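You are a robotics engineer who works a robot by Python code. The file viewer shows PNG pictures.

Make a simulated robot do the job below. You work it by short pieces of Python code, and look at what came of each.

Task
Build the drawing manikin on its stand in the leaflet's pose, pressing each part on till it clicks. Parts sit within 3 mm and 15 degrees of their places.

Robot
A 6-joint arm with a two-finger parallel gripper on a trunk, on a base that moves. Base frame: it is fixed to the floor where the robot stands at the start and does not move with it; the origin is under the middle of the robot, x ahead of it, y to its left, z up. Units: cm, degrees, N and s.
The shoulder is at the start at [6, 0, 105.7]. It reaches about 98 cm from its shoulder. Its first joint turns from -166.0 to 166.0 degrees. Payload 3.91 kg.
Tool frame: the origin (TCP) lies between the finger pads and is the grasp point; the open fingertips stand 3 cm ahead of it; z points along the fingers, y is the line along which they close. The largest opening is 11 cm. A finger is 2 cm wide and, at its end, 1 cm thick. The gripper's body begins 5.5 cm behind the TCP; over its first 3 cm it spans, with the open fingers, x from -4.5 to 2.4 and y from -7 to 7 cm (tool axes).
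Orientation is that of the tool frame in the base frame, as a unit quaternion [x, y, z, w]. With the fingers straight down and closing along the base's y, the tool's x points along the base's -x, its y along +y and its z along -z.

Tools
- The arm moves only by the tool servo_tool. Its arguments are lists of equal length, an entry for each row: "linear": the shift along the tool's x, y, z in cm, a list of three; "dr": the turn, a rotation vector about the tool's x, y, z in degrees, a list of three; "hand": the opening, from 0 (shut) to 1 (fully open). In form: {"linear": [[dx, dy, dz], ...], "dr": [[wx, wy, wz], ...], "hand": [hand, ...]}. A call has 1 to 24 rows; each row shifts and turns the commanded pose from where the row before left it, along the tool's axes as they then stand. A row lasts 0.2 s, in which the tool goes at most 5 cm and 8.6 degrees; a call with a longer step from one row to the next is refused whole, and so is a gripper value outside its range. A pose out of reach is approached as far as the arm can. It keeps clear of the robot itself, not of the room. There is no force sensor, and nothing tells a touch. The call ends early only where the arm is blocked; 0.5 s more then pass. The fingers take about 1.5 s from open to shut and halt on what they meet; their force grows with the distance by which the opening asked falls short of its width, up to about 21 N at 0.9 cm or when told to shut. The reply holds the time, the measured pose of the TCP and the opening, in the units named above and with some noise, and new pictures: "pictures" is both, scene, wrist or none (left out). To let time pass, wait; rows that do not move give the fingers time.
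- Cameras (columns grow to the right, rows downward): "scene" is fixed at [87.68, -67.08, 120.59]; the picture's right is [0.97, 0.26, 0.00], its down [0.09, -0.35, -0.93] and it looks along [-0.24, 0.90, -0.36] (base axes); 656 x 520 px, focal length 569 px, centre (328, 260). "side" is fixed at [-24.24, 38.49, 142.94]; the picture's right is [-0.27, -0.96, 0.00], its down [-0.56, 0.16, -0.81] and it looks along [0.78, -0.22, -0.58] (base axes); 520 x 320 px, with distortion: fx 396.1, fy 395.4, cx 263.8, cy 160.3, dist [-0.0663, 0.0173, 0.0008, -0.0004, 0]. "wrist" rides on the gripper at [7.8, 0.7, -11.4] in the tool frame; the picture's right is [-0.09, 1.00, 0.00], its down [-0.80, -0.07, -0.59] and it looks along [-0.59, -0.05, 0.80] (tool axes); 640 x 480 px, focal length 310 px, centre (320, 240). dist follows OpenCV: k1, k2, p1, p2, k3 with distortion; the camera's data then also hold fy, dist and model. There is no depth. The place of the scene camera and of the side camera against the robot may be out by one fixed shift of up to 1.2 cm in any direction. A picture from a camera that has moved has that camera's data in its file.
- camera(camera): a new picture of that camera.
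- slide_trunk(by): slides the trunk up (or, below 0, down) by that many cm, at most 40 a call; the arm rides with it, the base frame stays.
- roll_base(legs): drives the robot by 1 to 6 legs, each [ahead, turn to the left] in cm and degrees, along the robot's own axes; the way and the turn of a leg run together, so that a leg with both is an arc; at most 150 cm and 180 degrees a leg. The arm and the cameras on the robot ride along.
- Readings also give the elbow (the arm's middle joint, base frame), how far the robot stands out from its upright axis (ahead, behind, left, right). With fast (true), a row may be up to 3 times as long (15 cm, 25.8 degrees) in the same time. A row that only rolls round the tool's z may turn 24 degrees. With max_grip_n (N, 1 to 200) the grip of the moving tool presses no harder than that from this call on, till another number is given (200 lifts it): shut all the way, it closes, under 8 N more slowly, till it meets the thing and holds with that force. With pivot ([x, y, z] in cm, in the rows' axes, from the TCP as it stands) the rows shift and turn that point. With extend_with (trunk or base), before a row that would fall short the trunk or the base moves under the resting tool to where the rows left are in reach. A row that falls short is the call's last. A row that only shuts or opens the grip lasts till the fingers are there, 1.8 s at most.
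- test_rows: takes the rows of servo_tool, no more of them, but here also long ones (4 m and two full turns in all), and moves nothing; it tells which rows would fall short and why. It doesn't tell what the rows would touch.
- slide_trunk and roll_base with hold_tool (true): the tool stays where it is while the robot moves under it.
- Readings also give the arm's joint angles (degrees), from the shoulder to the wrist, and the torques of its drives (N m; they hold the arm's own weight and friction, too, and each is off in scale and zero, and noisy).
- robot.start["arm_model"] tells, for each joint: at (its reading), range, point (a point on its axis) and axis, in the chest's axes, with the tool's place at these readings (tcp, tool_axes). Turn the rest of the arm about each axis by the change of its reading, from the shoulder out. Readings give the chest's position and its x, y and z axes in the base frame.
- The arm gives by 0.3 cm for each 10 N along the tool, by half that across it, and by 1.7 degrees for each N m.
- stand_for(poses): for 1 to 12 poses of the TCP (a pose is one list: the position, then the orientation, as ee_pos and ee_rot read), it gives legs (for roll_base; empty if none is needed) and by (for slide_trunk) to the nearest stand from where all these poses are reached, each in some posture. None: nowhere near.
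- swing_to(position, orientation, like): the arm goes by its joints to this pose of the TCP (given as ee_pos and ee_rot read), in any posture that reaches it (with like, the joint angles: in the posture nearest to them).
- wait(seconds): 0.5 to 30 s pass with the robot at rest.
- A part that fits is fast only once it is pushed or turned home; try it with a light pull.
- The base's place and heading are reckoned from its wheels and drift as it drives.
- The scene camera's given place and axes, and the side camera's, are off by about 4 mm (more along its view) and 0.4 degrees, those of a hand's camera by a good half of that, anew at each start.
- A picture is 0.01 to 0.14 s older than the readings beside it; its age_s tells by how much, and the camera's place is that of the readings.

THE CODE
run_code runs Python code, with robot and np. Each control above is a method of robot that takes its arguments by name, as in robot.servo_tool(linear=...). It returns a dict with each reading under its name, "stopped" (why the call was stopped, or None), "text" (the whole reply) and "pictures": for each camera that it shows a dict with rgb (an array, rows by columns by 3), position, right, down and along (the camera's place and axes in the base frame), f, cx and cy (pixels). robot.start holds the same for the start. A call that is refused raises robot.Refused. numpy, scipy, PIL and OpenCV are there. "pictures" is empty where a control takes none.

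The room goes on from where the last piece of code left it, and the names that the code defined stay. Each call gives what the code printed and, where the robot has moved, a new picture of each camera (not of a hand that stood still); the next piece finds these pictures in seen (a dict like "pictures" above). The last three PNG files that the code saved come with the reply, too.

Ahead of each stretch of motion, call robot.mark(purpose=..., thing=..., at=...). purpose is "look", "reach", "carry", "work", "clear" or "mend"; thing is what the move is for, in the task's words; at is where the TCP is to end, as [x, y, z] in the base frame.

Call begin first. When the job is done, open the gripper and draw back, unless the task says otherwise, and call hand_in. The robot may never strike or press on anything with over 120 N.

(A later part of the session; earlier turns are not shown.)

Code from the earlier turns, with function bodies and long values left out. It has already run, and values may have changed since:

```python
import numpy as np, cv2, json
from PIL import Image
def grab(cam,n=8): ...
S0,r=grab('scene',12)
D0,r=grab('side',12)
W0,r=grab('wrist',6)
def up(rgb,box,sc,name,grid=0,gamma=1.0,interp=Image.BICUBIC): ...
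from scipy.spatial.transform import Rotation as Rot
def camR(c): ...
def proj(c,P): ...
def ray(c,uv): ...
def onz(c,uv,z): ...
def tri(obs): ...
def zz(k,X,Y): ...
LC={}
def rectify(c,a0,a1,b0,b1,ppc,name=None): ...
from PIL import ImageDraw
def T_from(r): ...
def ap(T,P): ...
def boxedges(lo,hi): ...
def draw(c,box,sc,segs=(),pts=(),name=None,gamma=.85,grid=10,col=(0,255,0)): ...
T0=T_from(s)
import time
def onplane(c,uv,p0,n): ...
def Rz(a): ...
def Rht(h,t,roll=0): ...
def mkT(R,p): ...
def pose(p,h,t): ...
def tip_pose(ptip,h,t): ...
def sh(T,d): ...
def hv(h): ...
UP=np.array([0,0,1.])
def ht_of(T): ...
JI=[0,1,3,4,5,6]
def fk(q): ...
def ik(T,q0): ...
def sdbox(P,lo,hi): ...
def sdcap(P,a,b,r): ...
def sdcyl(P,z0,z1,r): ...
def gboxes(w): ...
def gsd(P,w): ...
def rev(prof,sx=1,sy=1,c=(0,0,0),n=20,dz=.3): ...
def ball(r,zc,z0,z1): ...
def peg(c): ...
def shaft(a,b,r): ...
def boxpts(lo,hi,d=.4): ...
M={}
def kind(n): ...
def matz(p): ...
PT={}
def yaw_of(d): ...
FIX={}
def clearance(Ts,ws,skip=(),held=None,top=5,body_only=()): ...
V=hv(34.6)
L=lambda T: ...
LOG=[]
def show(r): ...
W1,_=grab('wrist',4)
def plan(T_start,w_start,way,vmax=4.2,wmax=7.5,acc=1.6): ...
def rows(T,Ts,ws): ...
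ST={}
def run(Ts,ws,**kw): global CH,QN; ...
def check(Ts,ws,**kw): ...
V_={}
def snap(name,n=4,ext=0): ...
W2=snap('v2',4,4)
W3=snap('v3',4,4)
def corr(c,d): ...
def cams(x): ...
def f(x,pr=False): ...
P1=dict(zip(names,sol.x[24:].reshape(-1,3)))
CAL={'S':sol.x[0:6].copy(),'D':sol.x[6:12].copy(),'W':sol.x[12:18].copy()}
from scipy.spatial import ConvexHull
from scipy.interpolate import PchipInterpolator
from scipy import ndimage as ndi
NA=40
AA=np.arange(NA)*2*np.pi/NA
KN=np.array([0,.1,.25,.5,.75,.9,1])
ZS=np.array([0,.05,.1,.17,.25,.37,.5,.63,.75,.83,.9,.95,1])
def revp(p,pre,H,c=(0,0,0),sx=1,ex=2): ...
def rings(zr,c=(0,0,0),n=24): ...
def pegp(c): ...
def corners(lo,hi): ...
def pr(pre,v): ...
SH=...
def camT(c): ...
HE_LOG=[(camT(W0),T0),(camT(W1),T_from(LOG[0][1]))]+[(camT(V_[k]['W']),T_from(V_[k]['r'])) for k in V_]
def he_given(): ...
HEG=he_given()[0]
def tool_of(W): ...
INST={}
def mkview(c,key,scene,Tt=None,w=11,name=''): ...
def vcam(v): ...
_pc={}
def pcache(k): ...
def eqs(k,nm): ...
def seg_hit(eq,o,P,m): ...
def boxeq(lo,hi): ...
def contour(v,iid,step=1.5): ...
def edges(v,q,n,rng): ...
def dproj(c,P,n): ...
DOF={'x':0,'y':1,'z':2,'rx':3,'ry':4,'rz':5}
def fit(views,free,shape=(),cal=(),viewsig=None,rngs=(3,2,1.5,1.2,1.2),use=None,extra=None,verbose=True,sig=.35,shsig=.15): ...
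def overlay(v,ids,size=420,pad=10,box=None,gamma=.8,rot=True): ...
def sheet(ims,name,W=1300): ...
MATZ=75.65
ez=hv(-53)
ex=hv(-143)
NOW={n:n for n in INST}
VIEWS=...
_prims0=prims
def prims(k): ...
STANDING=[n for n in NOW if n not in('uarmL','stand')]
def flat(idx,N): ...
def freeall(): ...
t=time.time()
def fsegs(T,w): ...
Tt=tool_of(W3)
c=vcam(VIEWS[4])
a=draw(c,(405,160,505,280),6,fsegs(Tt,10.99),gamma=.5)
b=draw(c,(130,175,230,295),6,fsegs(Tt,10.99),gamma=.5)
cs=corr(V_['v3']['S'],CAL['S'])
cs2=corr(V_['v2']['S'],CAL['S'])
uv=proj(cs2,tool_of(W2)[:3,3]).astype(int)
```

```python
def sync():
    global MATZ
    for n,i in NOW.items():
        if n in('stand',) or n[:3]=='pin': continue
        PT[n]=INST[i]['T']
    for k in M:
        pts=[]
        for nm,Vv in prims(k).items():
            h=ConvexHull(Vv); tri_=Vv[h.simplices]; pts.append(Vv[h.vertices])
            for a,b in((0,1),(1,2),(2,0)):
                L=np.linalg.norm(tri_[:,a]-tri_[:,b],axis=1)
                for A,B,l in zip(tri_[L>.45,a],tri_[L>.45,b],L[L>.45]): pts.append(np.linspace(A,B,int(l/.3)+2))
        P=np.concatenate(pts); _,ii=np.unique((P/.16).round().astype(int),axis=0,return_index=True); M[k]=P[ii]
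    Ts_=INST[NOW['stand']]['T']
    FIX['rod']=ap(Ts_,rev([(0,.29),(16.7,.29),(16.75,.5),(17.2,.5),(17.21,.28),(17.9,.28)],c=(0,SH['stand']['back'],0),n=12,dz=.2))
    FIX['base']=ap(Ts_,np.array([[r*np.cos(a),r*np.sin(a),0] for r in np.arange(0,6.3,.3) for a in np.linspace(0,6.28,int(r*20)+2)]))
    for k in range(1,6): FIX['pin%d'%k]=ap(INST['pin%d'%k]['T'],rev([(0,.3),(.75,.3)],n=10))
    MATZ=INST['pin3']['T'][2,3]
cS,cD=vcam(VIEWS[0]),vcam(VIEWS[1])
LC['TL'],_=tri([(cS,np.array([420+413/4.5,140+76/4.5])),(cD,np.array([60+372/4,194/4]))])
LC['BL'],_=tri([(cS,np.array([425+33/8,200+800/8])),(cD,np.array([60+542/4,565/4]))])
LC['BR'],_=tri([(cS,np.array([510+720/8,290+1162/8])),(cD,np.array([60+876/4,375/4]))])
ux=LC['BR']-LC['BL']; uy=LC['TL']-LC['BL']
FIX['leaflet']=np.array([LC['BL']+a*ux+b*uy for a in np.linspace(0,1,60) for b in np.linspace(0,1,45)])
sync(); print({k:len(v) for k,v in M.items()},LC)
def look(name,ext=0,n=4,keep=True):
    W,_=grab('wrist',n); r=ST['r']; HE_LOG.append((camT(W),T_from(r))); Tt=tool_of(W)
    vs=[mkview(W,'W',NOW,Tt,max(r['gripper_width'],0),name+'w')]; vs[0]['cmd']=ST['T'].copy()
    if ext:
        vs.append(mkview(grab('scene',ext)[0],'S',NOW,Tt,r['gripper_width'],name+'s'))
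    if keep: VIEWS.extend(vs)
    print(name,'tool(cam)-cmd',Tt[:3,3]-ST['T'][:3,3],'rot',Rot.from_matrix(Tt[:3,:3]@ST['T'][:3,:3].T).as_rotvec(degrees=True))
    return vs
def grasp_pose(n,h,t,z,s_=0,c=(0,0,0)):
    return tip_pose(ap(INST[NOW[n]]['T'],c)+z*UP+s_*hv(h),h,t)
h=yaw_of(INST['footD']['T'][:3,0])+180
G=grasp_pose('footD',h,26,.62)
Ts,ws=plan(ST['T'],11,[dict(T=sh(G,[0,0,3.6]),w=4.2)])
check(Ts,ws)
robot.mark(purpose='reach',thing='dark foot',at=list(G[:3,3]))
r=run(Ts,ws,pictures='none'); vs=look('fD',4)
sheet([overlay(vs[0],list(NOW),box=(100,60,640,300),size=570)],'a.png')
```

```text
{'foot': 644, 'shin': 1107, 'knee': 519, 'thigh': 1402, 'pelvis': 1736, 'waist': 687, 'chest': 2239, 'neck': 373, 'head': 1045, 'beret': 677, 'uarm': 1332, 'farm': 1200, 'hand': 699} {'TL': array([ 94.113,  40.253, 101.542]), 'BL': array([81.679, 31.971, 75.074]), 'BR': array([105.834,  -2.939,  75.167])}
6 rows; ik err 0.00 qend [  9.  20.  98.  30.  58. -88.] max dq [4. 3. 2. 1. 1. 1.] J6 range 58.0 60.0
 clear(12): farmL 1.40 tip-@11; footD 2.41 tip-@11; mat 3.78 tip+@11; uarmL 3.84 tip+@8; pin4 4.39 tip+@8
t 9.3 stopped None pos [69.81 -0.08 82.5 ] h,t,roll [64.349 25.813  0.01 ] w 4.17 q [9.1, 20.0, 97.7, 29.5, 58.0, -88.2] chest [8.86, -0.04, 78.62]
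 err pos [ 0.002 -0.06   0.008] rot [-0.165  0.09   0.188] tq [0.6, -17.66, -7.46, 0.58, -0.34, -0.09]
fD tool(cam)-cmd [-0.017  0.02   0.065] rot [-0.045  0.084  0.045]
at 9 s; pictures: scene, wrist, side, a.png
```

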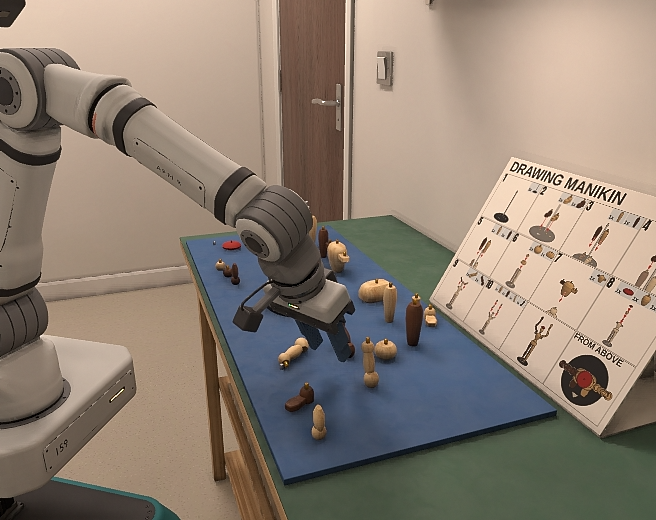

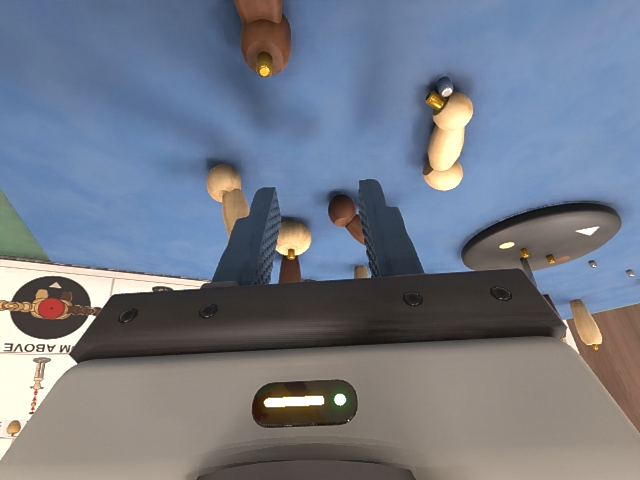

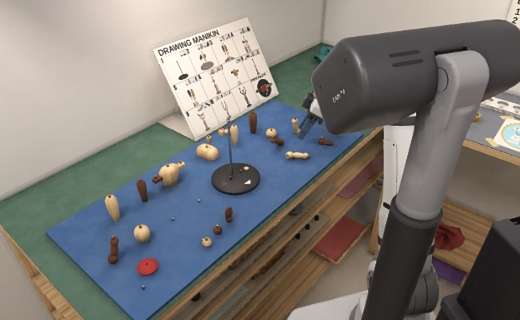

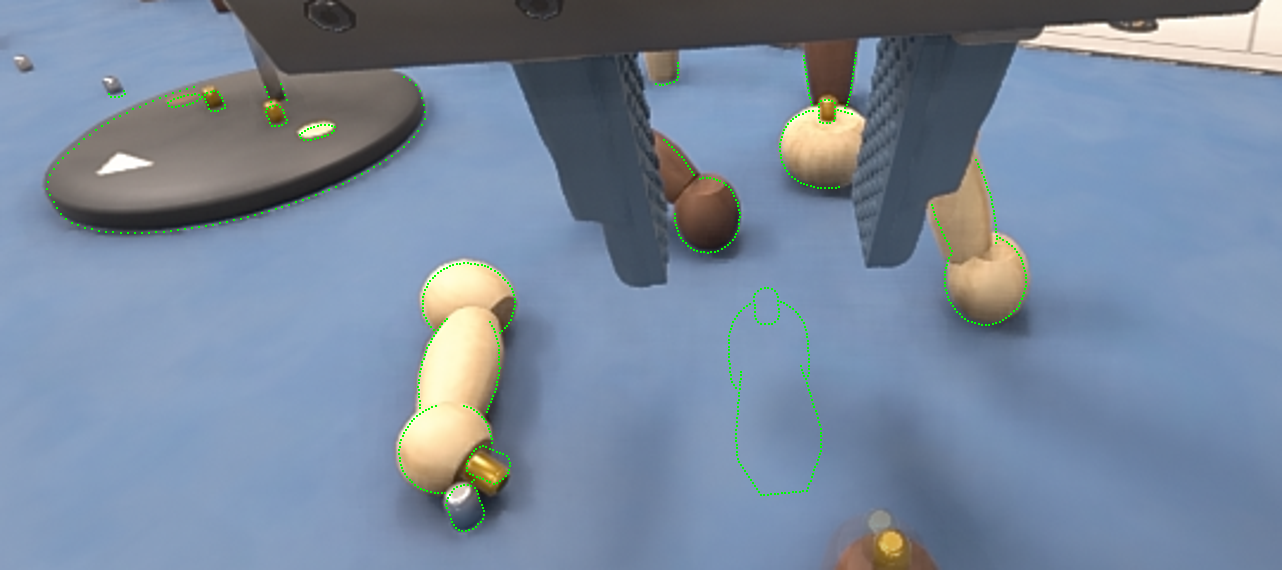

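```python
del VIEWS[-2:]; HE_LOG.pop()
def newinst(n,T,tag):
    i=n+'@'+tag; INST[i]=dict(k=INST[NOW[n]]['k'],T=T.copy()); NOW[n]=i; return i
pa=robot.camera(camera='wrist')['pictures']['wrist']
Sx,_=grab('scene',6); cs=corr(Sx,CAL['S'])
pb=robot.camera(camera='wrist')['pictures']['wrist']
print('wrist change',np.abs(cv2.blur(pa['rgb'].astype(np.float32)-pb['rgb'],(5,5))).max())
P,e=tri([(cs,np.array([306.5,385.5])),(corr(pb,CAL['W']),np.array([264.5,65.]))]); print(P,e)
i=newinst('footD',mkT(Rz(-116),[P[0],P[1],MATZ]),'b')
vs=look('fD',6)
vd=mkview(grab('side',6)[0],'D',NOW,vs[0]['Tt'],4.2,'fDd')
fit(vs+[vd],{i:dict(x=1,y=1,rz=20)},rngs=(5,3,2,1.5,1.2))
sheet([overlay(vs[1],list(NOW),box=(200,195,450,445),size=800),overlay(vs[0],[i],box=(220,0,310,90),size=400)],'a.png')
```

```text
wrist change 8.96
[68.824 -5.388 77.796] [array([ 0.6, -0.5]), array([ 0.4, -3. ])]
fD tool(cam)-cmd [-0.017  0.02   0.065] rot [-0.045  0.084  0.045]
footD@b [68.902 -5.276 75.574] yaw -116.5 lean [0. 0.] sd [0.01 0.01 0.49] fDw:122/0.28 fDs:38/0.51 fDd:26/0.24
at 9 s; pictures: a.png
```

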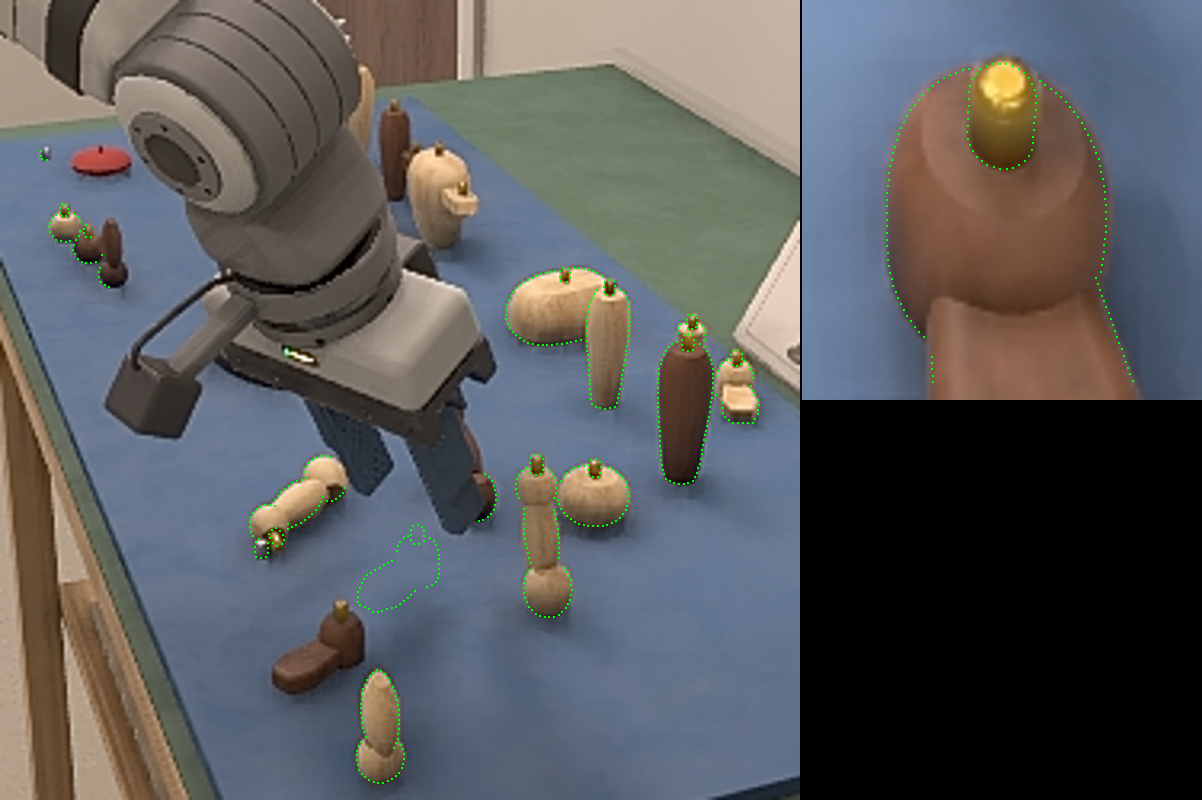

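```python
for v in VIEWS[-2:]: v['scene']={k:j for k,j in v['scene'].items() if k!='footD'}
sync()
h=yaw_of(INST[NOW['footD']]['T'][:3,0])+180
G=grasp_pose('footD',h,26,.62)
Ts,ws=plan(ST['T'],4.2,[dict(T=sh(G,[0,0,3.0]),w=4.2)])
check(Ts,ws)
robot.mark(purpose='reach',thing='dark foot',at=list(G[:3,3]))
r=run(Ts,ws,pictures='none'); vs=look('fD2',4)
fit(vs,{NOW['footD']:dict(x=1,y=1,rz=20)},rngs=(5,3,2,1.5,1.2))
sheet([overlay(vs[0],NOW.values(),box=(100,60,640,300),size=570)],'a.png')
```

```text
5 rows; ik err 0.00 qend [ 16.  20.  99.  30.  60. -95.] max dq [2. 0. 0. 0. 1. 2.] J6 range 58.0 60.0
 clear(7): farmL 1.83 tip-@0; footD 1.88 tip-@4; mat 3.18 tip+@6; handL 3.70 fin-@6; uarmL 3.98 tip+@1
t 10.9 stopped None pos [68.29 -6.4  82.01] h,t,roll [63.509 25.843  0.04 ] w 4.17 q [16.3, 20.1, 98.6, 29.8, 60.1, -94.7] chest [8.87, -0.04, 78.62]
 err pos [-0.025  0.053  0.12 ] rot [-0.123  0.106  0.013] tq [-0.02, -16.81, -7.94, 0.42, -0.29, 0.0]
fD2 tool(cam)-cmd [0.025 0.305 0.035] rot [0.04  0.149 0.243]
footD@b [69.218 -4.95  75.574] yaw -114.3 lean [0. 0.] sd [0.04 0.05 0.92] fD2w:16/0.27 fD2s:7/0.69
at 11 s; pictures: scene, wrist, side, a.png
```

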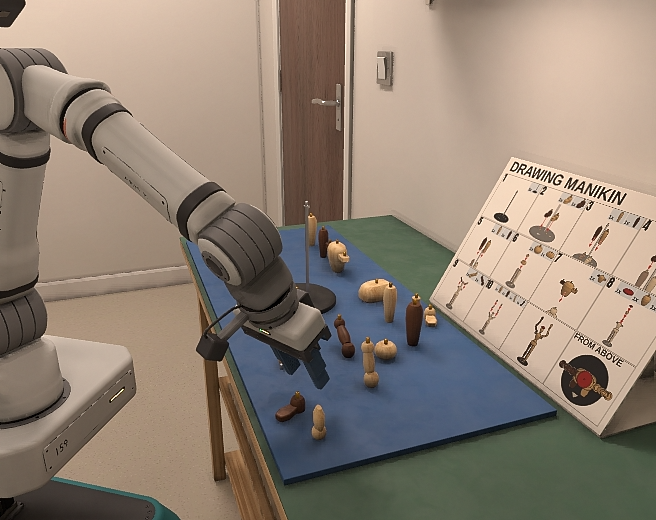

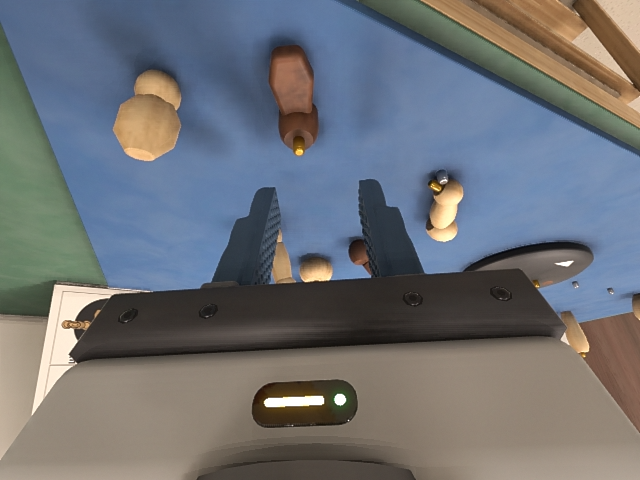

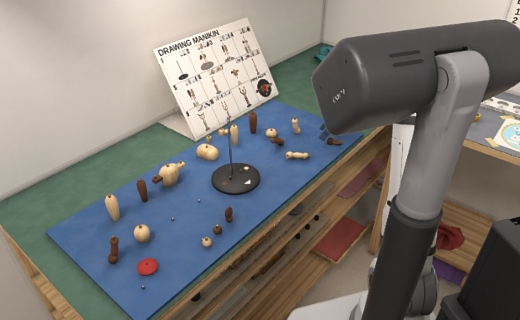

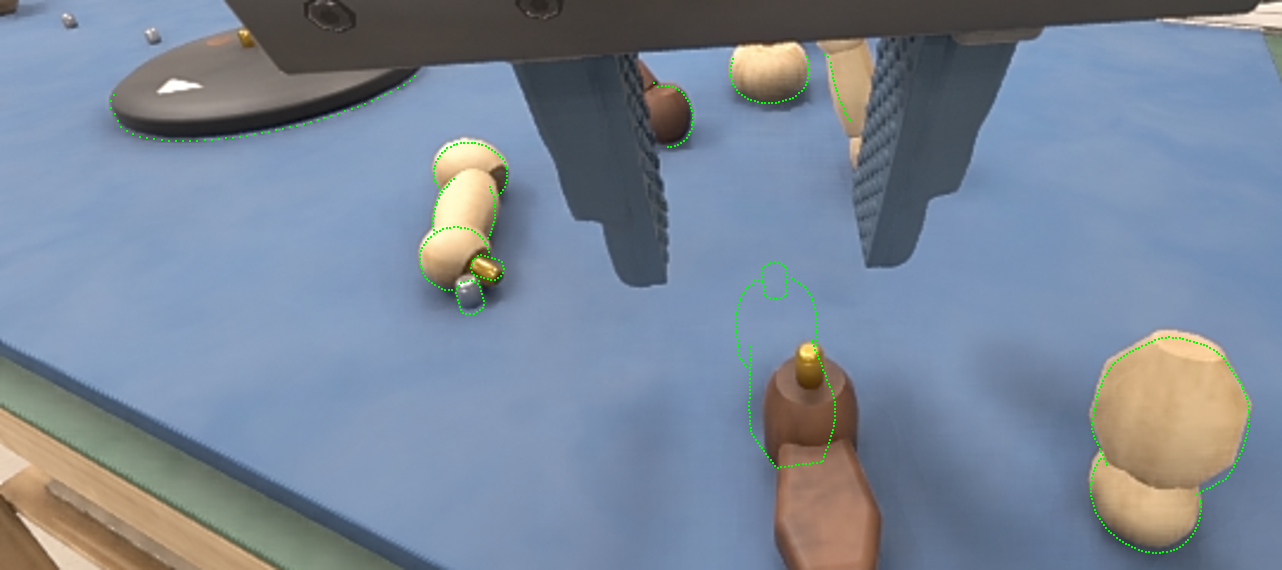

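```python
def setcam(v,Tt):
    C=Tt@HEG; c=dict(v['c']); v.setdefault('given',camT(v['c'])); c['position']=C[:3,3].copy(); c['right'],c['down'],c['along']=C[:3,:3].T.copy(); v['c']=c; v['Tt']=Tt.copy(); v['d']=np.zeros(6)
VIEWS[2]['cmd']=mkT(Rht(0.06,0),[55.06,-17.57,110.6]); VIEWS[3]['cmd']=V_['v2']['cmd']; VIEWS[4]['cmd']=V_['v3']['cmd']
for v,rr in zip([v for v in VIEWS if v['key']=='W'],[LOG[0][1],V_['v2']['r'],V_['v3']['r'],None,ST['r']]):
    setcam(v,v['cmd']); v['ee']=T_from(rr) if rr else None
cs=vcam(VIEWS[-1]); P,e=tri([(cs,np.array([297.2,393.])),(vcam(VIEWS[-2]),np.array([299.,147.]))]); print(P,e)
INST[NOW['footD']]['T']=mkT(Rz(-116),[P[0],P[1],MATZ]); STANDING.append(NOW['footD'])
FOBS=[(11,+1,+1,(426.8,175.3)),(11,+1,-1,(423.2,209.2)),(11,-1,+1,(210.8,192.2)),(11,-1,-1,(221.2,223.3))]
def fing(idx,N):
    A=[];b=[]
    if ('C','W',0) not in idx: return np.zeros((0,N)),np.zeros(0)
    c0=dict(position=HEG[:3,3],right=HEG[:3,0],down=HEG[:3,1],along=HEG[:3,2],f=W0['f'],cx=320.,cy=240.)
    for w,sy,sx,uv in FOBS:
        P=np.array([sx*.97,sy*(w/2+.03),3.]); u0=proj(corr(c0,CAL['W']),P)
        J=np.array([(proj(corr(c0,CAL['W']+.01*e),P)-u0)/.01 for e in np.eye(6)]).T
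        for k in range(2):
            a=np.zeros(N); a[[idx['C','W',j] for j in range(6)]]=J[k]; A.append(a/.8); b.append((uv[k]-u0[k])/.8)
    return np.array(A),np.array(b)
def both(idx,N):
    a,b=flat(idx,N);c,d=fing(idx,N); return np.r_[a,c],np.r_[b,d]
idx,sd=fit(VIEWS,freeall(),shape=[k for k in SH if k!='head'],cal='SDW',viewsig=(.06,.1),extra=both,verbose=0,rngs=(4,2.5,1.5,1.2,1.2))
def tool_fit(v): 
    c0=dict(position=HEG[:3,3],right=HEG[:3,0],down=HEG[:3,1],along=HEG[:3,2]); return camT(vcam(v))@np.linalg.inv(camT(corr(c0,CAL['W'])))
def dT(A,B): return np.r_[A[:3,3]-B[:3,3],Rot.from_matrix(A[:3,:3]@B[:3,:3].T).as_rotvec(degrees=True)].round(2)
print(CAL,[sd[idx['C','W',j]].round(2) for j in range(6)])
for v in VIEWS:
    if v['key']=='W': print(v['name'],'fit',dT(tool_fit(v),v['cmd']),'cam',dT(v['given']@np.linalg.inv(HEG),v['cmd']),'ee',dT(v['ee'],v['cmd']) if v['ee'] is not None else '')
for n in('footD','stand','footL','pin3'): T=INST[NOW[n]]['T']; print(n,T[:3,3],yaw_of(T[:3,0]))
sheet([overlay(vs[0],NOW.values(),box=(100,30,640,300),size=640)],'a.png')
```

```text
[68.247 -8.116 78.08 ] [array([-0.5,  0.9]), array([0.2, 2.8])]
{'S': array([ 0.146,  0.437, -0.32 , -0.394, -0.218,  0.089]), 'D': array([ 0.05 , -0.67 , -0.043,  0.495,  0.289, -0.082]), 'W': array([-0.021, -0.162, -0.032, -0.095, -0.226,  0.05 ])} [np.float64(0.04), np.float64(0.03), np.float64(0.05), np.float64(0.06), np.float64(0.1), np.float64(0.07)]
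W1 fit [ 0.02  0.02  0.02  0.06 -0.05  0.05] cam [ 0.08 -0.01 -0.02 -0.01 -0.03  0.04] ee [ 0.02  0.   -0.03  0.    0.    0.05]
W2 fit [-0.05 -0.08 -0.03 -0.11  0.14 -0.06] cam [-0.07  0.08  0.1  -0.17  0.05 -0.04] ee [ 0.   -0.06  0.04 -0.12  0.02 -0.04]
W3 fit [ 0.02 -0.    0.05  0.02 -0.07 -0.16] cam [-0.02  0.13  0.06 -0.06  0.02 -0.22] ee [-0.03  0.15  0.07 -0.04 -0.03 -0.3 ]
fDw fit [ 0.01 -0.03 -0.05 -0.02  0.01  0.03] cam [-0.02  0.02  0.06 -0.04  0.08  0.04] ee 
fD2w fit [-0.01  0.1  -0.    0.07 -0.03  0.16] cam [0.03 0.3  0.03 0.04 0.15 0.24] ee [-0.02  0.05  0.12 -0.12  0.11  0.01]
footD [68.346 -7.817 75.642] -116.7898028279029
stand [58.91  23.774 77.037] -55.328486309574835
footL [82.6   23.293 75.634] -78.13477150003807
pin3 [52.553 34.635 75.634] 0.0
at 11 s; pictures: a.png
```

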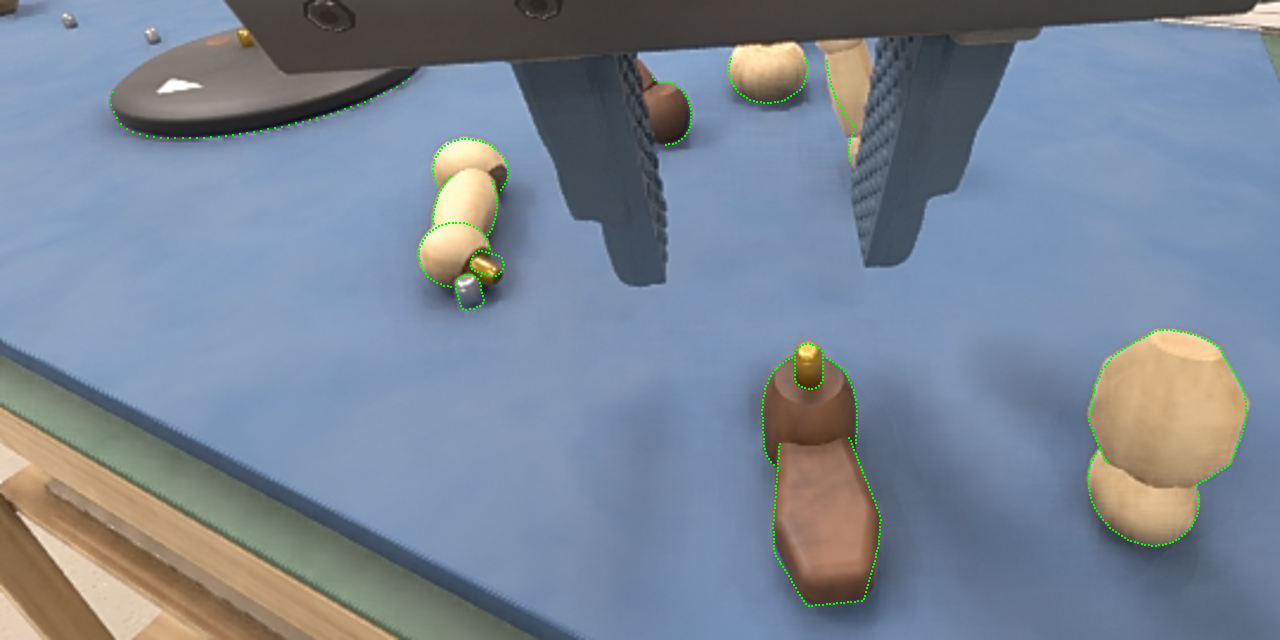

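```python
def look(name,ext=0,n=4,keep=True,side=0):
    W,_=grab('wrist',n); r=ST['r']; HE_LOG.append((camT(W),T_from(r)))
    a=dT(tool_of(W),ST['T']); b=dT(T_from(r),ST['T']); m=(a+b)/2
    k=.45 if np.abs(m[:3]).max()<.25 else .9
    Tt=mkT(Rot.from_rotvec(k*m[3:],degrees=True).as_matrix()@ST['T'][:3,:3],ST['T'][:3,3]+k*m[:3])
    v=mkview(W,'W',NOW,Tt,max(r['gripper_width'],0),name+'w'); setcam(v,Tt); v['cmd']=ST['T'].copy(); v['ee']=T_from(r); vs=[v]
    if ext: vs.append(mkview(grab('scene',ext)[0],'S',NOW,Tt,r['gripper_width'],name+'s'))
    if side: vs.append(mkview(grab('side',side)[0],'D',NOW,Tt,r['gripper_width'],name+'d'))
    if keep: VIEWS.extend(vs)
    print(name,'cam-cmd',a,'ee-cmd',b)
    return vs
sync()
h=yaw_of(INST[NOW['footD']]['T'][:3,0])+180
G=grasp_pose('footD',h,26,.62)
Ts,ws=plan(ST['T'],4.2,[dict(T=sh(G,[0,0,1.2]),w=3.8,r=1),dict(T=G,w=3.4,v=.8)])
check(Ts,ws)
robot.mark(purpose='reach',thing='dark foot',at=list(G[:3,3]))
r=run(Ts+[G],ws+[0],pictures='none'); vs=look('fD3',4,keep=False)
stat=lambda *ex:[i for n,i in NOW.items() if n not in ex]
def selfloc(vs,*ex):
    fit(vs[:1],{},viewsig=(.06,.1),use=stat(*ex),rngs=(3,1.5,1.2)); T=tool_fit(vs[0])
    for v in vs: v['Tt']=T
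    print(' tool fit-cmd',dT(T,vs[0]['cmd'])); return T
Tt=selfloc(vs,'footD')
i=newinst('footD',INST[NOW['footD']]['T'],'grip')
for v in vs: v['scene']['footD']=i
fit(vs,{i:dict(x=.2,y=.2,z=.03,rx=1,ry=1,rz=10)},rngs=(3,2,1.5,1.2))
print(np.linalg.inv(Tt)@INST[i]['T'])
sheet([overlay(vs[0],[i],size=500,pad=25),overlay(vs[1],[i],size=500,pad=15)],'a.png')
```

```text
5 rows; ik err 0.00 qend [ 19.  22. 101.  31.  58. -99.] max dq [1. 1. 0. 0. 1. 2.] J6 range 58.0 60.0
 clear(5): mat 0.19 tip+@4; footD 0.71 tip+@4; handL 1.60 fin-@3; uarmL 5.84 tip+@0; pin4 6.17 tip+@0
t 12.9 stopped None pos [67.82 -9.08 79.04] h,t,roll [63.414 25.856  0.062] w 1.92 q [19.3, 22.2, 100.5, 30.8, 57.8, -99.4] chest [8.87, -0.04, 78.62]
 err pos [ 0.067 -0.089  0.082] rot [-0.101  0.12   0.204] tq [0.24, -17.71, -7.18, 0.46, -0.16, -0.04]
fD3 cam-cmd [ 0.04  0.06  0.12 -0.01  0.11  0.21] ee-cmd [ 0.07 -0.09  0.08 -0.1   0.12  0.2 ]
 tool fit-cmd [ 0.02 -0.02 -0.02 -0.07  0.06  0.1 ]
footD@grip [68.382 -7.838 75.645] yaw -116.1 lean [0.2 0.3] sd [0.02 0.03 0.02 0.48 0.53 0.39] fD3w:138/0.16 fD3s:31/0.28
[[ 0.897 -0.009 -0.443  0.25 ]
 [-0.01  -1.    -0.001 -0.017]
 [-0.443  0.005 -0.897  3.536]
 [ 0.     0.     0.     1.   ]]
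at 13 s; pictures: scene, wrist, side, a.png
```

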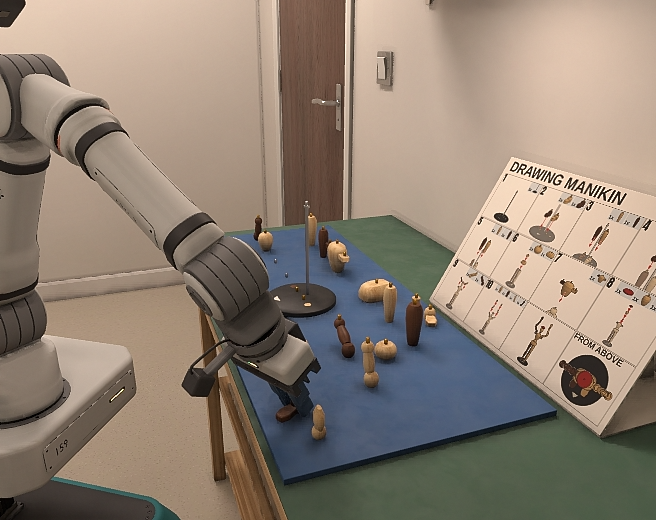

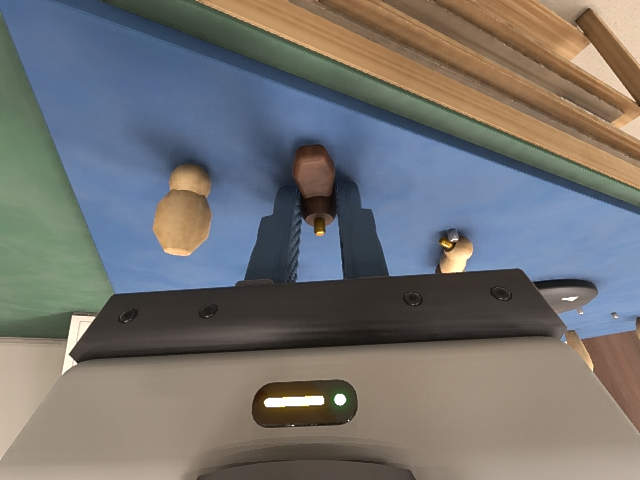

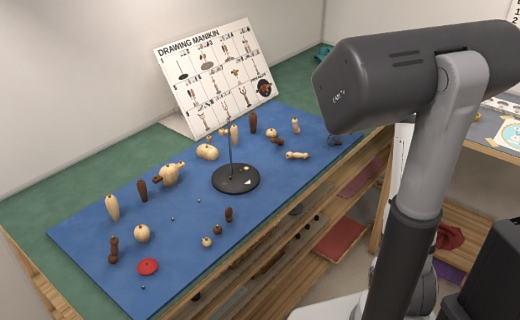

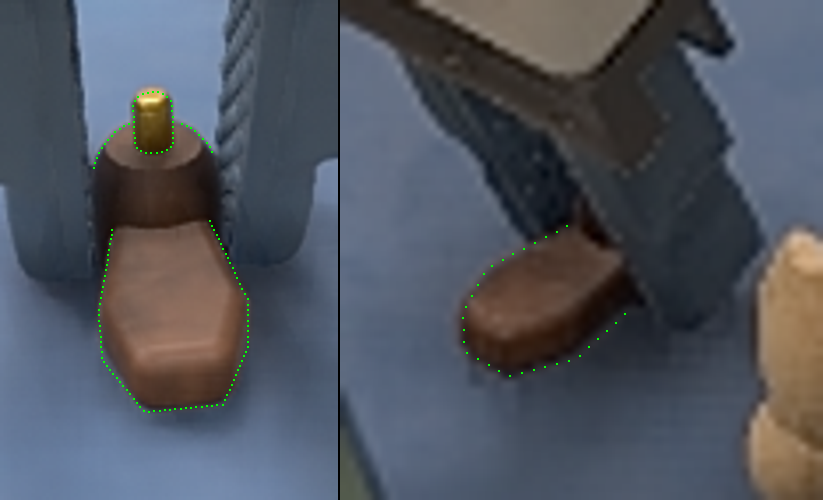

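```python
HELD={}
def hold(n,Tt): HELD.clear(); HELD.update(n=n,T=np.linalg.inv(Tt)@INST[NOW[n]]['T'])
hold('footD',Tt)
def standT(u,z,yaw=0,v=0): return INST[NOW['stand']]['T']@mkT(Rz(yaw),[u,v,z])
def tool_for(Tp): return Tp@np.linalg.inv(HELD['T'])
sync()
TG=standT(-SH['stand']['hip'],0,-90); G=tool_for(TG); print(G[:3,3],ht_of(G))
Ts,ws=plan(ST['T'],0,[dict(T=sh(ST['T'],[0,0,6]),r=3),dict(T=sh(G,6*UP-2.5*V),r=4),dict(T=sh(G,2.0*UP),v=2)])
check(Ts,[1.92]*len(Ts),held=('footD',HELD['T']))
print(clearance([G],[2.7],held=('footD',HELD['T'],'base')))
robot.mark(purpose='carry',thing='dark foot',at=list(G[:3,3]))
r=run(Ts,ws,pictures='none')
def hover(tag,ext=6,side=0,fz=.05,frot=1.):
    n=HELD['n']; i=newinst(n,ST['T']@HELD['T'],tag); vs=look(tag,ext,side=side); INST[i]['T']=vs[0]['Tt']@HELD['T']
    Tt=selfloc(vs,n); INST[i]['T']=Tt@HELD['T']; A=INST[i]['T'].copy()
    F=dict(x=.15,y=.15,z=fz,rx=frot,ry=frot)
    if INST[i]['k'] in('foot','pelvis','chest','uarm','farm','hand'): F['rz']=3
    fit(vs,{i:F},rngs=(3,2,1.5,1.2)); print(' slip in hand',dT(INST[i]['T'],A))
    return vs,Tt,i
vs,Tt,i=hover('fD4')
sheet([overlay(vs[0],NOW.values(),box=(170,90,490,290),size=700)],'a.png')
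sheet([overlay(vs[1],NOW.values(),box=(255,255,345,325),size=600)],'b.png')
```

```text
[56.643 24.693 80.318] [34.099 26.287 -0.036]
14 rows; ik err 0.00 qend [-30.   4. 120.   4.  30.  -7.] max dq [ 7.  4.  5.  6.  4. 14.] J6 range 30.0 62.0
 clear(34): rod 0.26 tip-@33; mat 1.13 tip+@0; base 2.00 held@33; handL 2.45 fin-@0; uarmL 4.83 tip+@11
base 0.15 tip-@0; rod 0.26 tip-@0; mat 1.55 tip+@0; handD 6.97 rail@0; pin3 8.02 tip+@0
t 16.2 stopped None pos [56.6  24.61 82.28] h,t,roll [34.333 26.064 -0.194] w 1.92 q [-29.6, 4.2, 119.7, 3.8, 30.1, -7.5] chest [8.86, -0.04, 78.62]
 err pos [-0.043 -0.083 -0.038] rot [-0.256  0.096  0.234] tq [0.4, -11.93, -7.5, 0.15, -0.74, -0.09]
fD4 cam-cmd [-0.09  0.06 -0.03 -0.11  0.12  0.27] ee-cmd [-0.04 -0.08 -0.04 -0.26  0.1   0.23]
 tool fit-cmd [-0.16  0.08 -0.07 -0.11  0.05  0.27]
footD@fD4 [57.562 25.483 78.983] yaw -144.5 lean [0.2 0.2] sd [0.04 0.03 0.02 0.53 0.54 0.42] fD4w:140/0.24 fD4s:19/0.22
 slip in hand [-0.04 -0.02  0.02 -0.12  0.2   0.53]
at 16 s; pictures: scene, wrist, side, a.png, b.png
```

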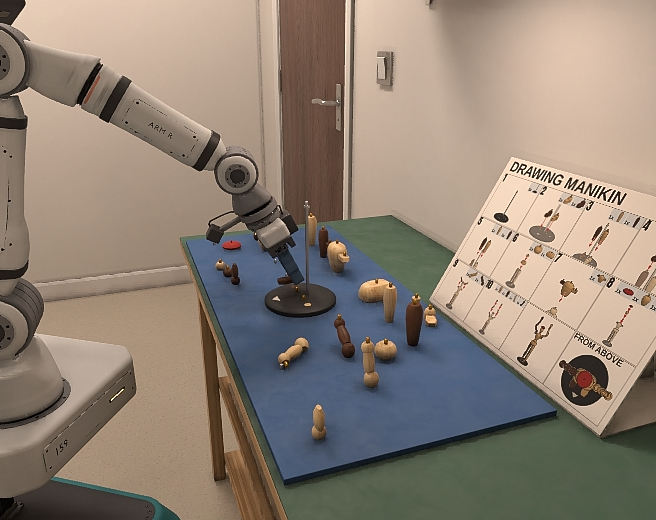

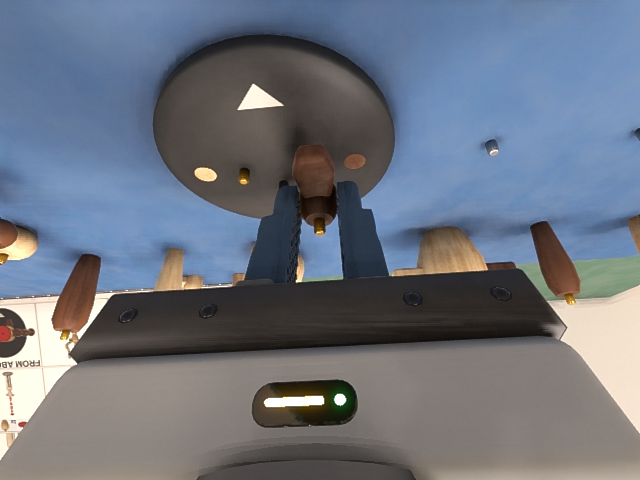

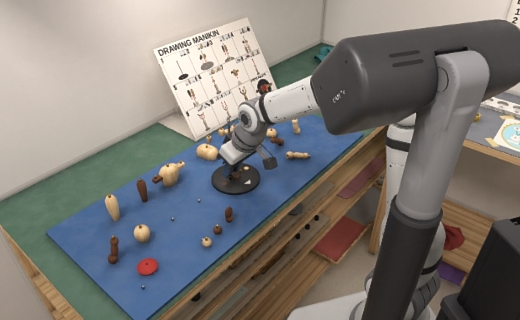

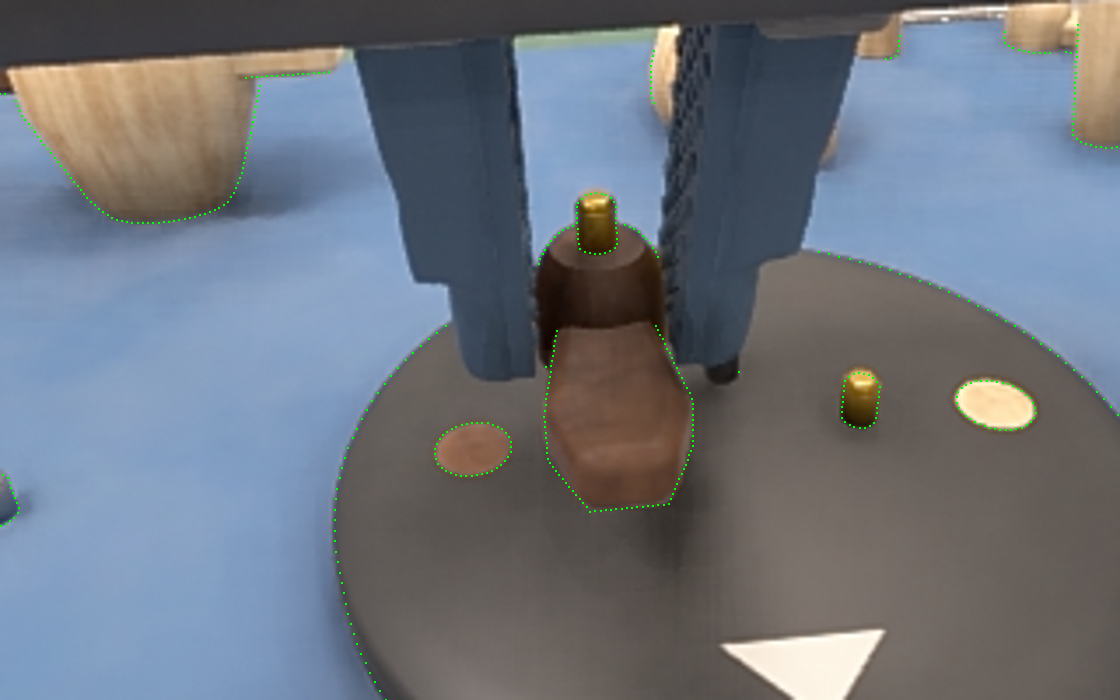

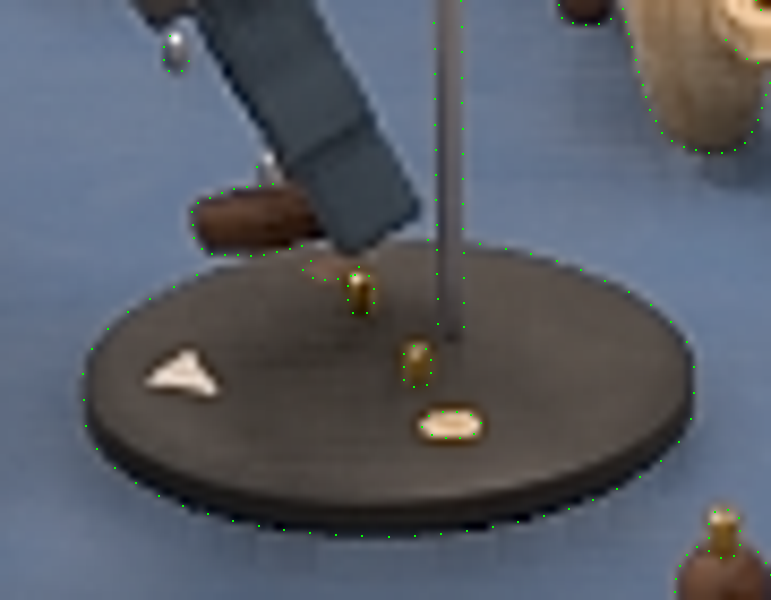

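```python
SH['peg'].update(h=.8,c=.15,rt=.17)
def pegp(c):
    g=SH['peg']; return rings([(0,g['r']),(g['h']-g['c'],g['r']),(g['h'],g['rt'])],c)
_pc.clear()
F=freeall(); F[NOW['footD']]=dict(x=.1,y=.1,z=.03,rz=2)
idx,sd=fit(VIEWS,F,shape=[k for k in SH if k!='head'],cal='SDW',viewsig=(.06,.1),extra=both,verbose=0,rngs=(2,1.5,1.2,1.2))
print(CAL,[float(sd[idx['C','W',j]].round(2)) for j in range(6)])
for v in VIEWS:
    if v['key']=='W': print(v['name'],'fit',dT(tool_fit(v),v['cmd']))
for k in('peg','foot','stand','pin'): print(k,{a:round(float(b),2) for a,b in SH[k].items()})
Tt=tool_fit(vs[0]); TG=standT(-SH['stand']['hip'],0,-90)
print('stand',INST['stand']['T'][:3,3],'foot-target',dT(INST[NOW['footD']]['T'],TG),'via grip',dT(Tt@HELD['T'],TG))
print(np.linalg.inv(Tt)@INST[NOW['footD']]['T'])
sheet([overlay(vs[0],NOW.values(),box=(190,135,380,245),size=640)],'a.png')
```

```text
{'S': array([ 0.04 ,  0.43 , -0.272, -0.389, -0.293,  0.052]), 'D': array([-0.051, -0.76 ,  0.119,  0.518,  0.219, -0.115]), 'W': array([-0.008, -0.17 , -0.038, -0.079, -0.185,  0.023])} [0.03, 0.03, 0.05, 0.05, 0.08, 0.06]
W1 fit [ 0.02  0.02  0.01  0.06 -0.05  0.01]
W2 fit [-0.04 -0.08 -0.04 -0.13  0.14 -0.09]
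W3 fit [ 0.03 -0.01  0.05  0.02 -0.06 -0.18]
fDw fit [ 0.02 -0.05 -0.03 -0.02  0.02  0.  ]
fD2w fit [ 0.    0.09  0.01  0.09 -0.01  0.16]
fD4w fit [-0.09  0.04 -0.06 -0.11  0.03  0.23]
peg {'r': 0.28, 'h': 0.77, 'c': 0.14, 'rt': 0.19}
foot {'H': 1.79, 'r0': 0.98, 'r1': 0.93, 'r2': 0.99, 'r3': 0.98, 'r4': 0.92, 'r5': 0.81, 'r6': 0.69, 'L': 3.43, 'wt': 0.5, 'wm': 0.97, 'xm': 2.44, 'wb': 0.64, 'ht': 0.78, 'hb': 0.87}
stand {'R': 6.58, 't': 1.28, 'hip': 2.0, 'back': 1.41, 'rr': 0.29, 'Hr': 17.2, 'dot': 4.31, 'rd': 0.61, 'R2': 5.79, 't2': 0.54}
pin {'r': 0.31, 'h': 0.79}
stand [58.953 23.722 77.062] foot-target [-0.19  0.08  1.93 -0.23  0.25  0.72] via grip [-0.14  0.1   1.91 -0.11  0.03  0.17]
[[ 0.894 -0.017 -0.447  0.289]
 [-0.02  -1.    -0.001 -0.011]
 [-0.447  0.01  -0.895  3.5  ]
 [ 0.     0.     0.     1.   ]]
at 16 s; pictures: a.png
```

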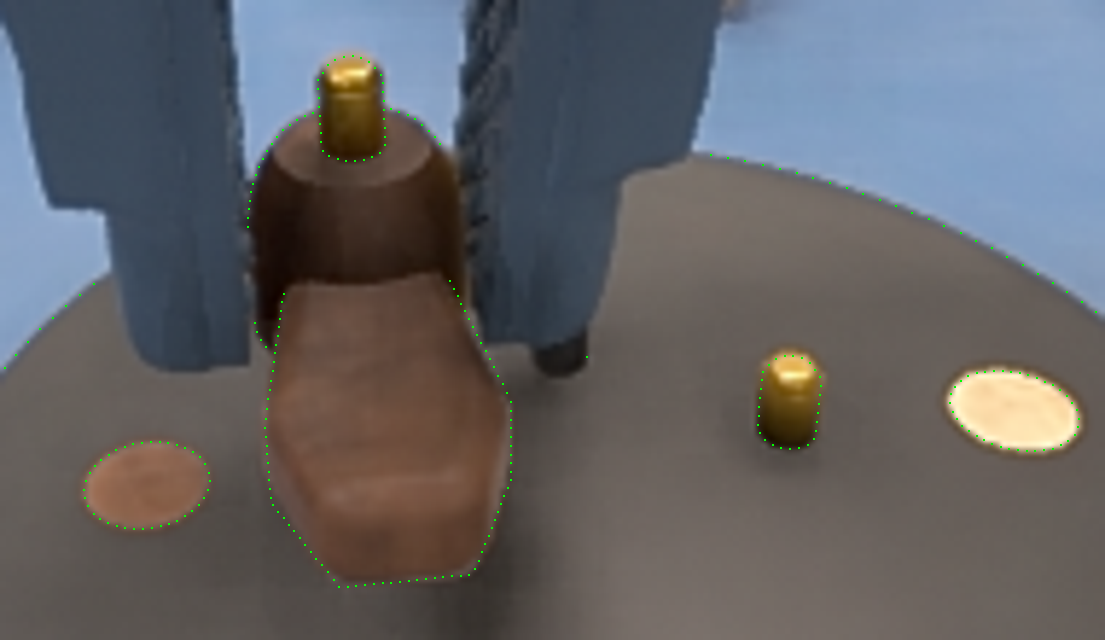

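```python
def jac(q):
    A,_=fk(q); J=np.zeros((6,6))
    for i in range(6):
        d=np.zeros(6);d[i]=.01;B,_=fk(q+d); J[:3,i]=(B[:3,3]-A[:3,3])/100/np.radians(.01); J[3:,i]=Rot.from_matrix(B[:3,:3]@A[:3,:3].T).as_rotvec()/np.radians(.01)
    return J
def tq(r): return np.array([r['joint torques'][j] for j in JI])
def force(r,r0):
    """force that the tool puts on the world, from the change of the torques"""
    J=jac(np.array([r['joint angles'][j] for j in JI])); w=1/np.array([.5,.5,.35,.15,.15,.1])
    A=np.r_[J.T*w[:,None],np.c_[np.zeros((3,3)),np.eye(3)/.3]]; return np.linalg.lstsq(A,np.r_[(tq(r)-tq(r0))*w,0,0,0],rcond=None)[0][:3].round(1)
R0=ST['r']
G=sh(ST['T'],[.14,-.08,-1.93])
Ts,ws=plan(ST['T'],0,[dict(T=sh(G,1.1*UP),v=.6,r=.2),dict(T=G,v=.3)])
robot.mark(purpose='work',thing='dark foot',at=list(G[:3,3]))
r=run(Ts,ws,pictures='none'); print(len(Ts),'F',force(r,R0))
vs,Tt,i=hover('fD5',fz=.2,frot=2); print('foot-target',dT(INST[i]['T'],TG))
sheet([overlay(vs[0],NOW.values(),box=(230,135,400,255),size=500),overlay(vs[1],NOW.values(),box=(265,265,325,315),size=500)],'a.png',W=1400)
```

```text
t 17.5 stopped None pos [56.82 24.56 80.51] h,t,roll [34.21  25.933 -0.243] w 1.92 q [-29.5, 5.7, 121.1, 4.3, 27.2, -8.2] chest [8.86, -0.04, 78.62]
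 err pos [ 0.037 -0.053  0.122] rot [-0.371  0.177  0.111] tq [0.35, -10.05, -6.31, 0.19, -0.58, -0.07]
6 F [ 0.8  0.7 -3.8]
fD5 cam-cmd [-0.07 -0.08  0.13 -0.25  0.01  0.28] ee-cmd [ 0.04 -0.05  0.12 -0.37  0.18  0.11]
 tool fit-cmd [-0.1   0.06  0.14 -0.19 -0.04  0.21]
footD@fD5 [57.712 25.346 77.301] yaw -145.0 lean [0.4 0.4] sd [0.05 0.03 0.03 0.62 0.67 0.45] fD5w:136/0.18 fD5s:15/0.48
 slip in hand [-0.1  -0.05  0.05 -0.26  0.47  0.12]
foot-target [-0.1  -0.02  0.24 -0.45  0.43  0.27]
at 18 s; pictures: scene, wrist, side, a.png
```

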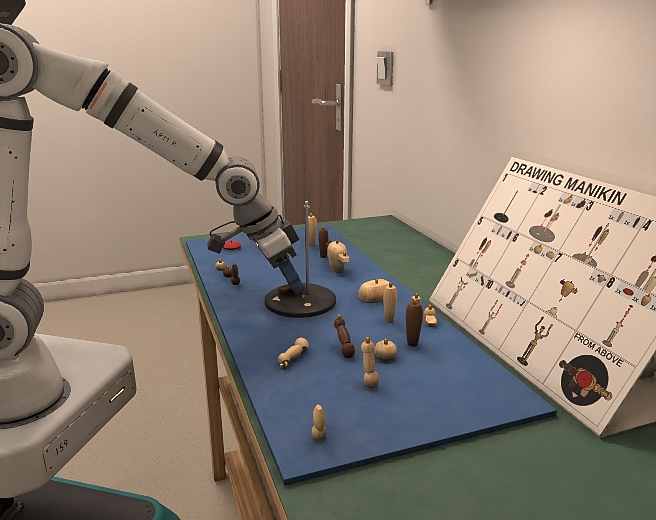

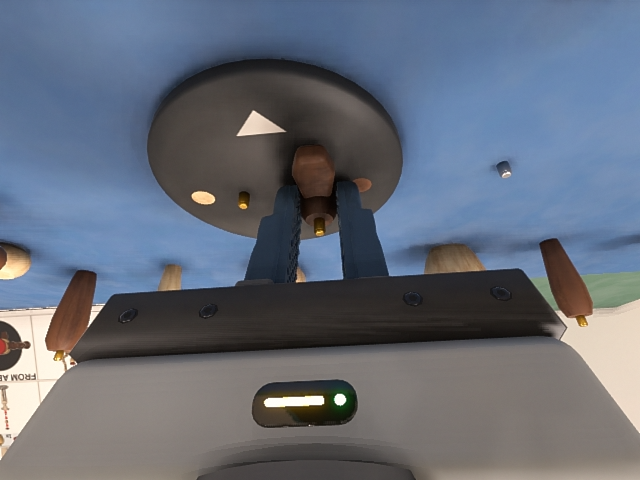

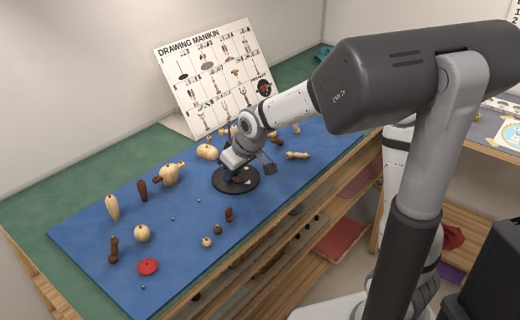

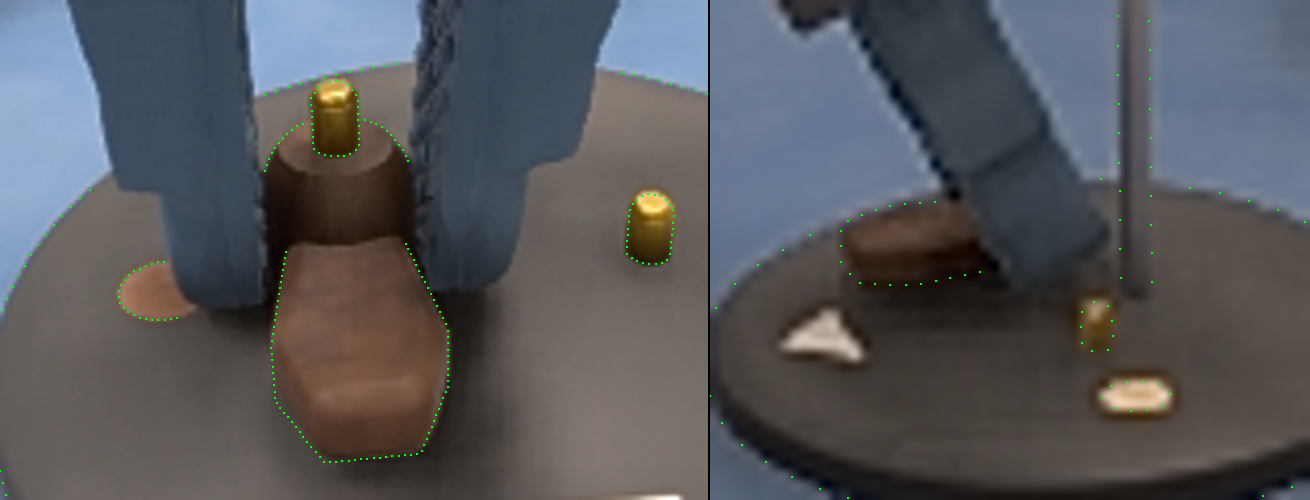

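```python
G2=sh(G,-.45*UP)
robot.mark(purpose='work',thing='dark foot',at=list(G2[:3,3]))
r=run([sh(G,-.15*UP),sh(G,-.3*UP),G2],[0,0,0],pictures='none'); print('F',force(r,R0))
vs,Tt,i=hover('fD6',fz=.2,frot=2); print('foot-target',dT(INST[i]['T'],TG))
sheet([overlay(vs[0],NOW.values(),box=(230,135,400,255),size=500),overlay(vs[1],NOW.values(),box=(265,265,325,315),size=500)],'a.png',W=1400)
```

```text
t 18.4 stopped None pos [56.78 24.63 80.52] h,t,roll [34.146 26.564 -0.177] w 1.92 q [-29.5, 5.7, 121.5, 4.5, 26.5, -8.3] chest [8.82, -0.08, 78.64]
 err pos [-0.003  0.017  0.582] rot [ 0.039 -0.308  0.048] tq [-1.85, -5.45, -3.34, 0.35, 0.14, -0.02]
F [  0.2   5.2 -12.7]
fD6 cam-cmd [-0.04  0.1   0.58  0.12 -0.22  0.15] ee-cmd [-0.    0.02  0.58  0.04 -0.31  0.05]
 tool fit-cmd [-0.12  0.04  0.42  0.18 -0.27  0.14]
footD@fD6 [57.735 25.373 77.114] yaw -145.1 lean [0.4 0.1] sd [0.05 0.04 0.03 0.62 0.7  0.45] fD6w:139/0.21 fD6s:15/0.52
 slip in hand [-0.06 -0.03  0.03 -0.33  0.66  0.14]
foot-target [-0.08  0.    0.05 -0.15  0.39  0.21]
at 18 s; pictures: scene, wrist, side, a.png
```

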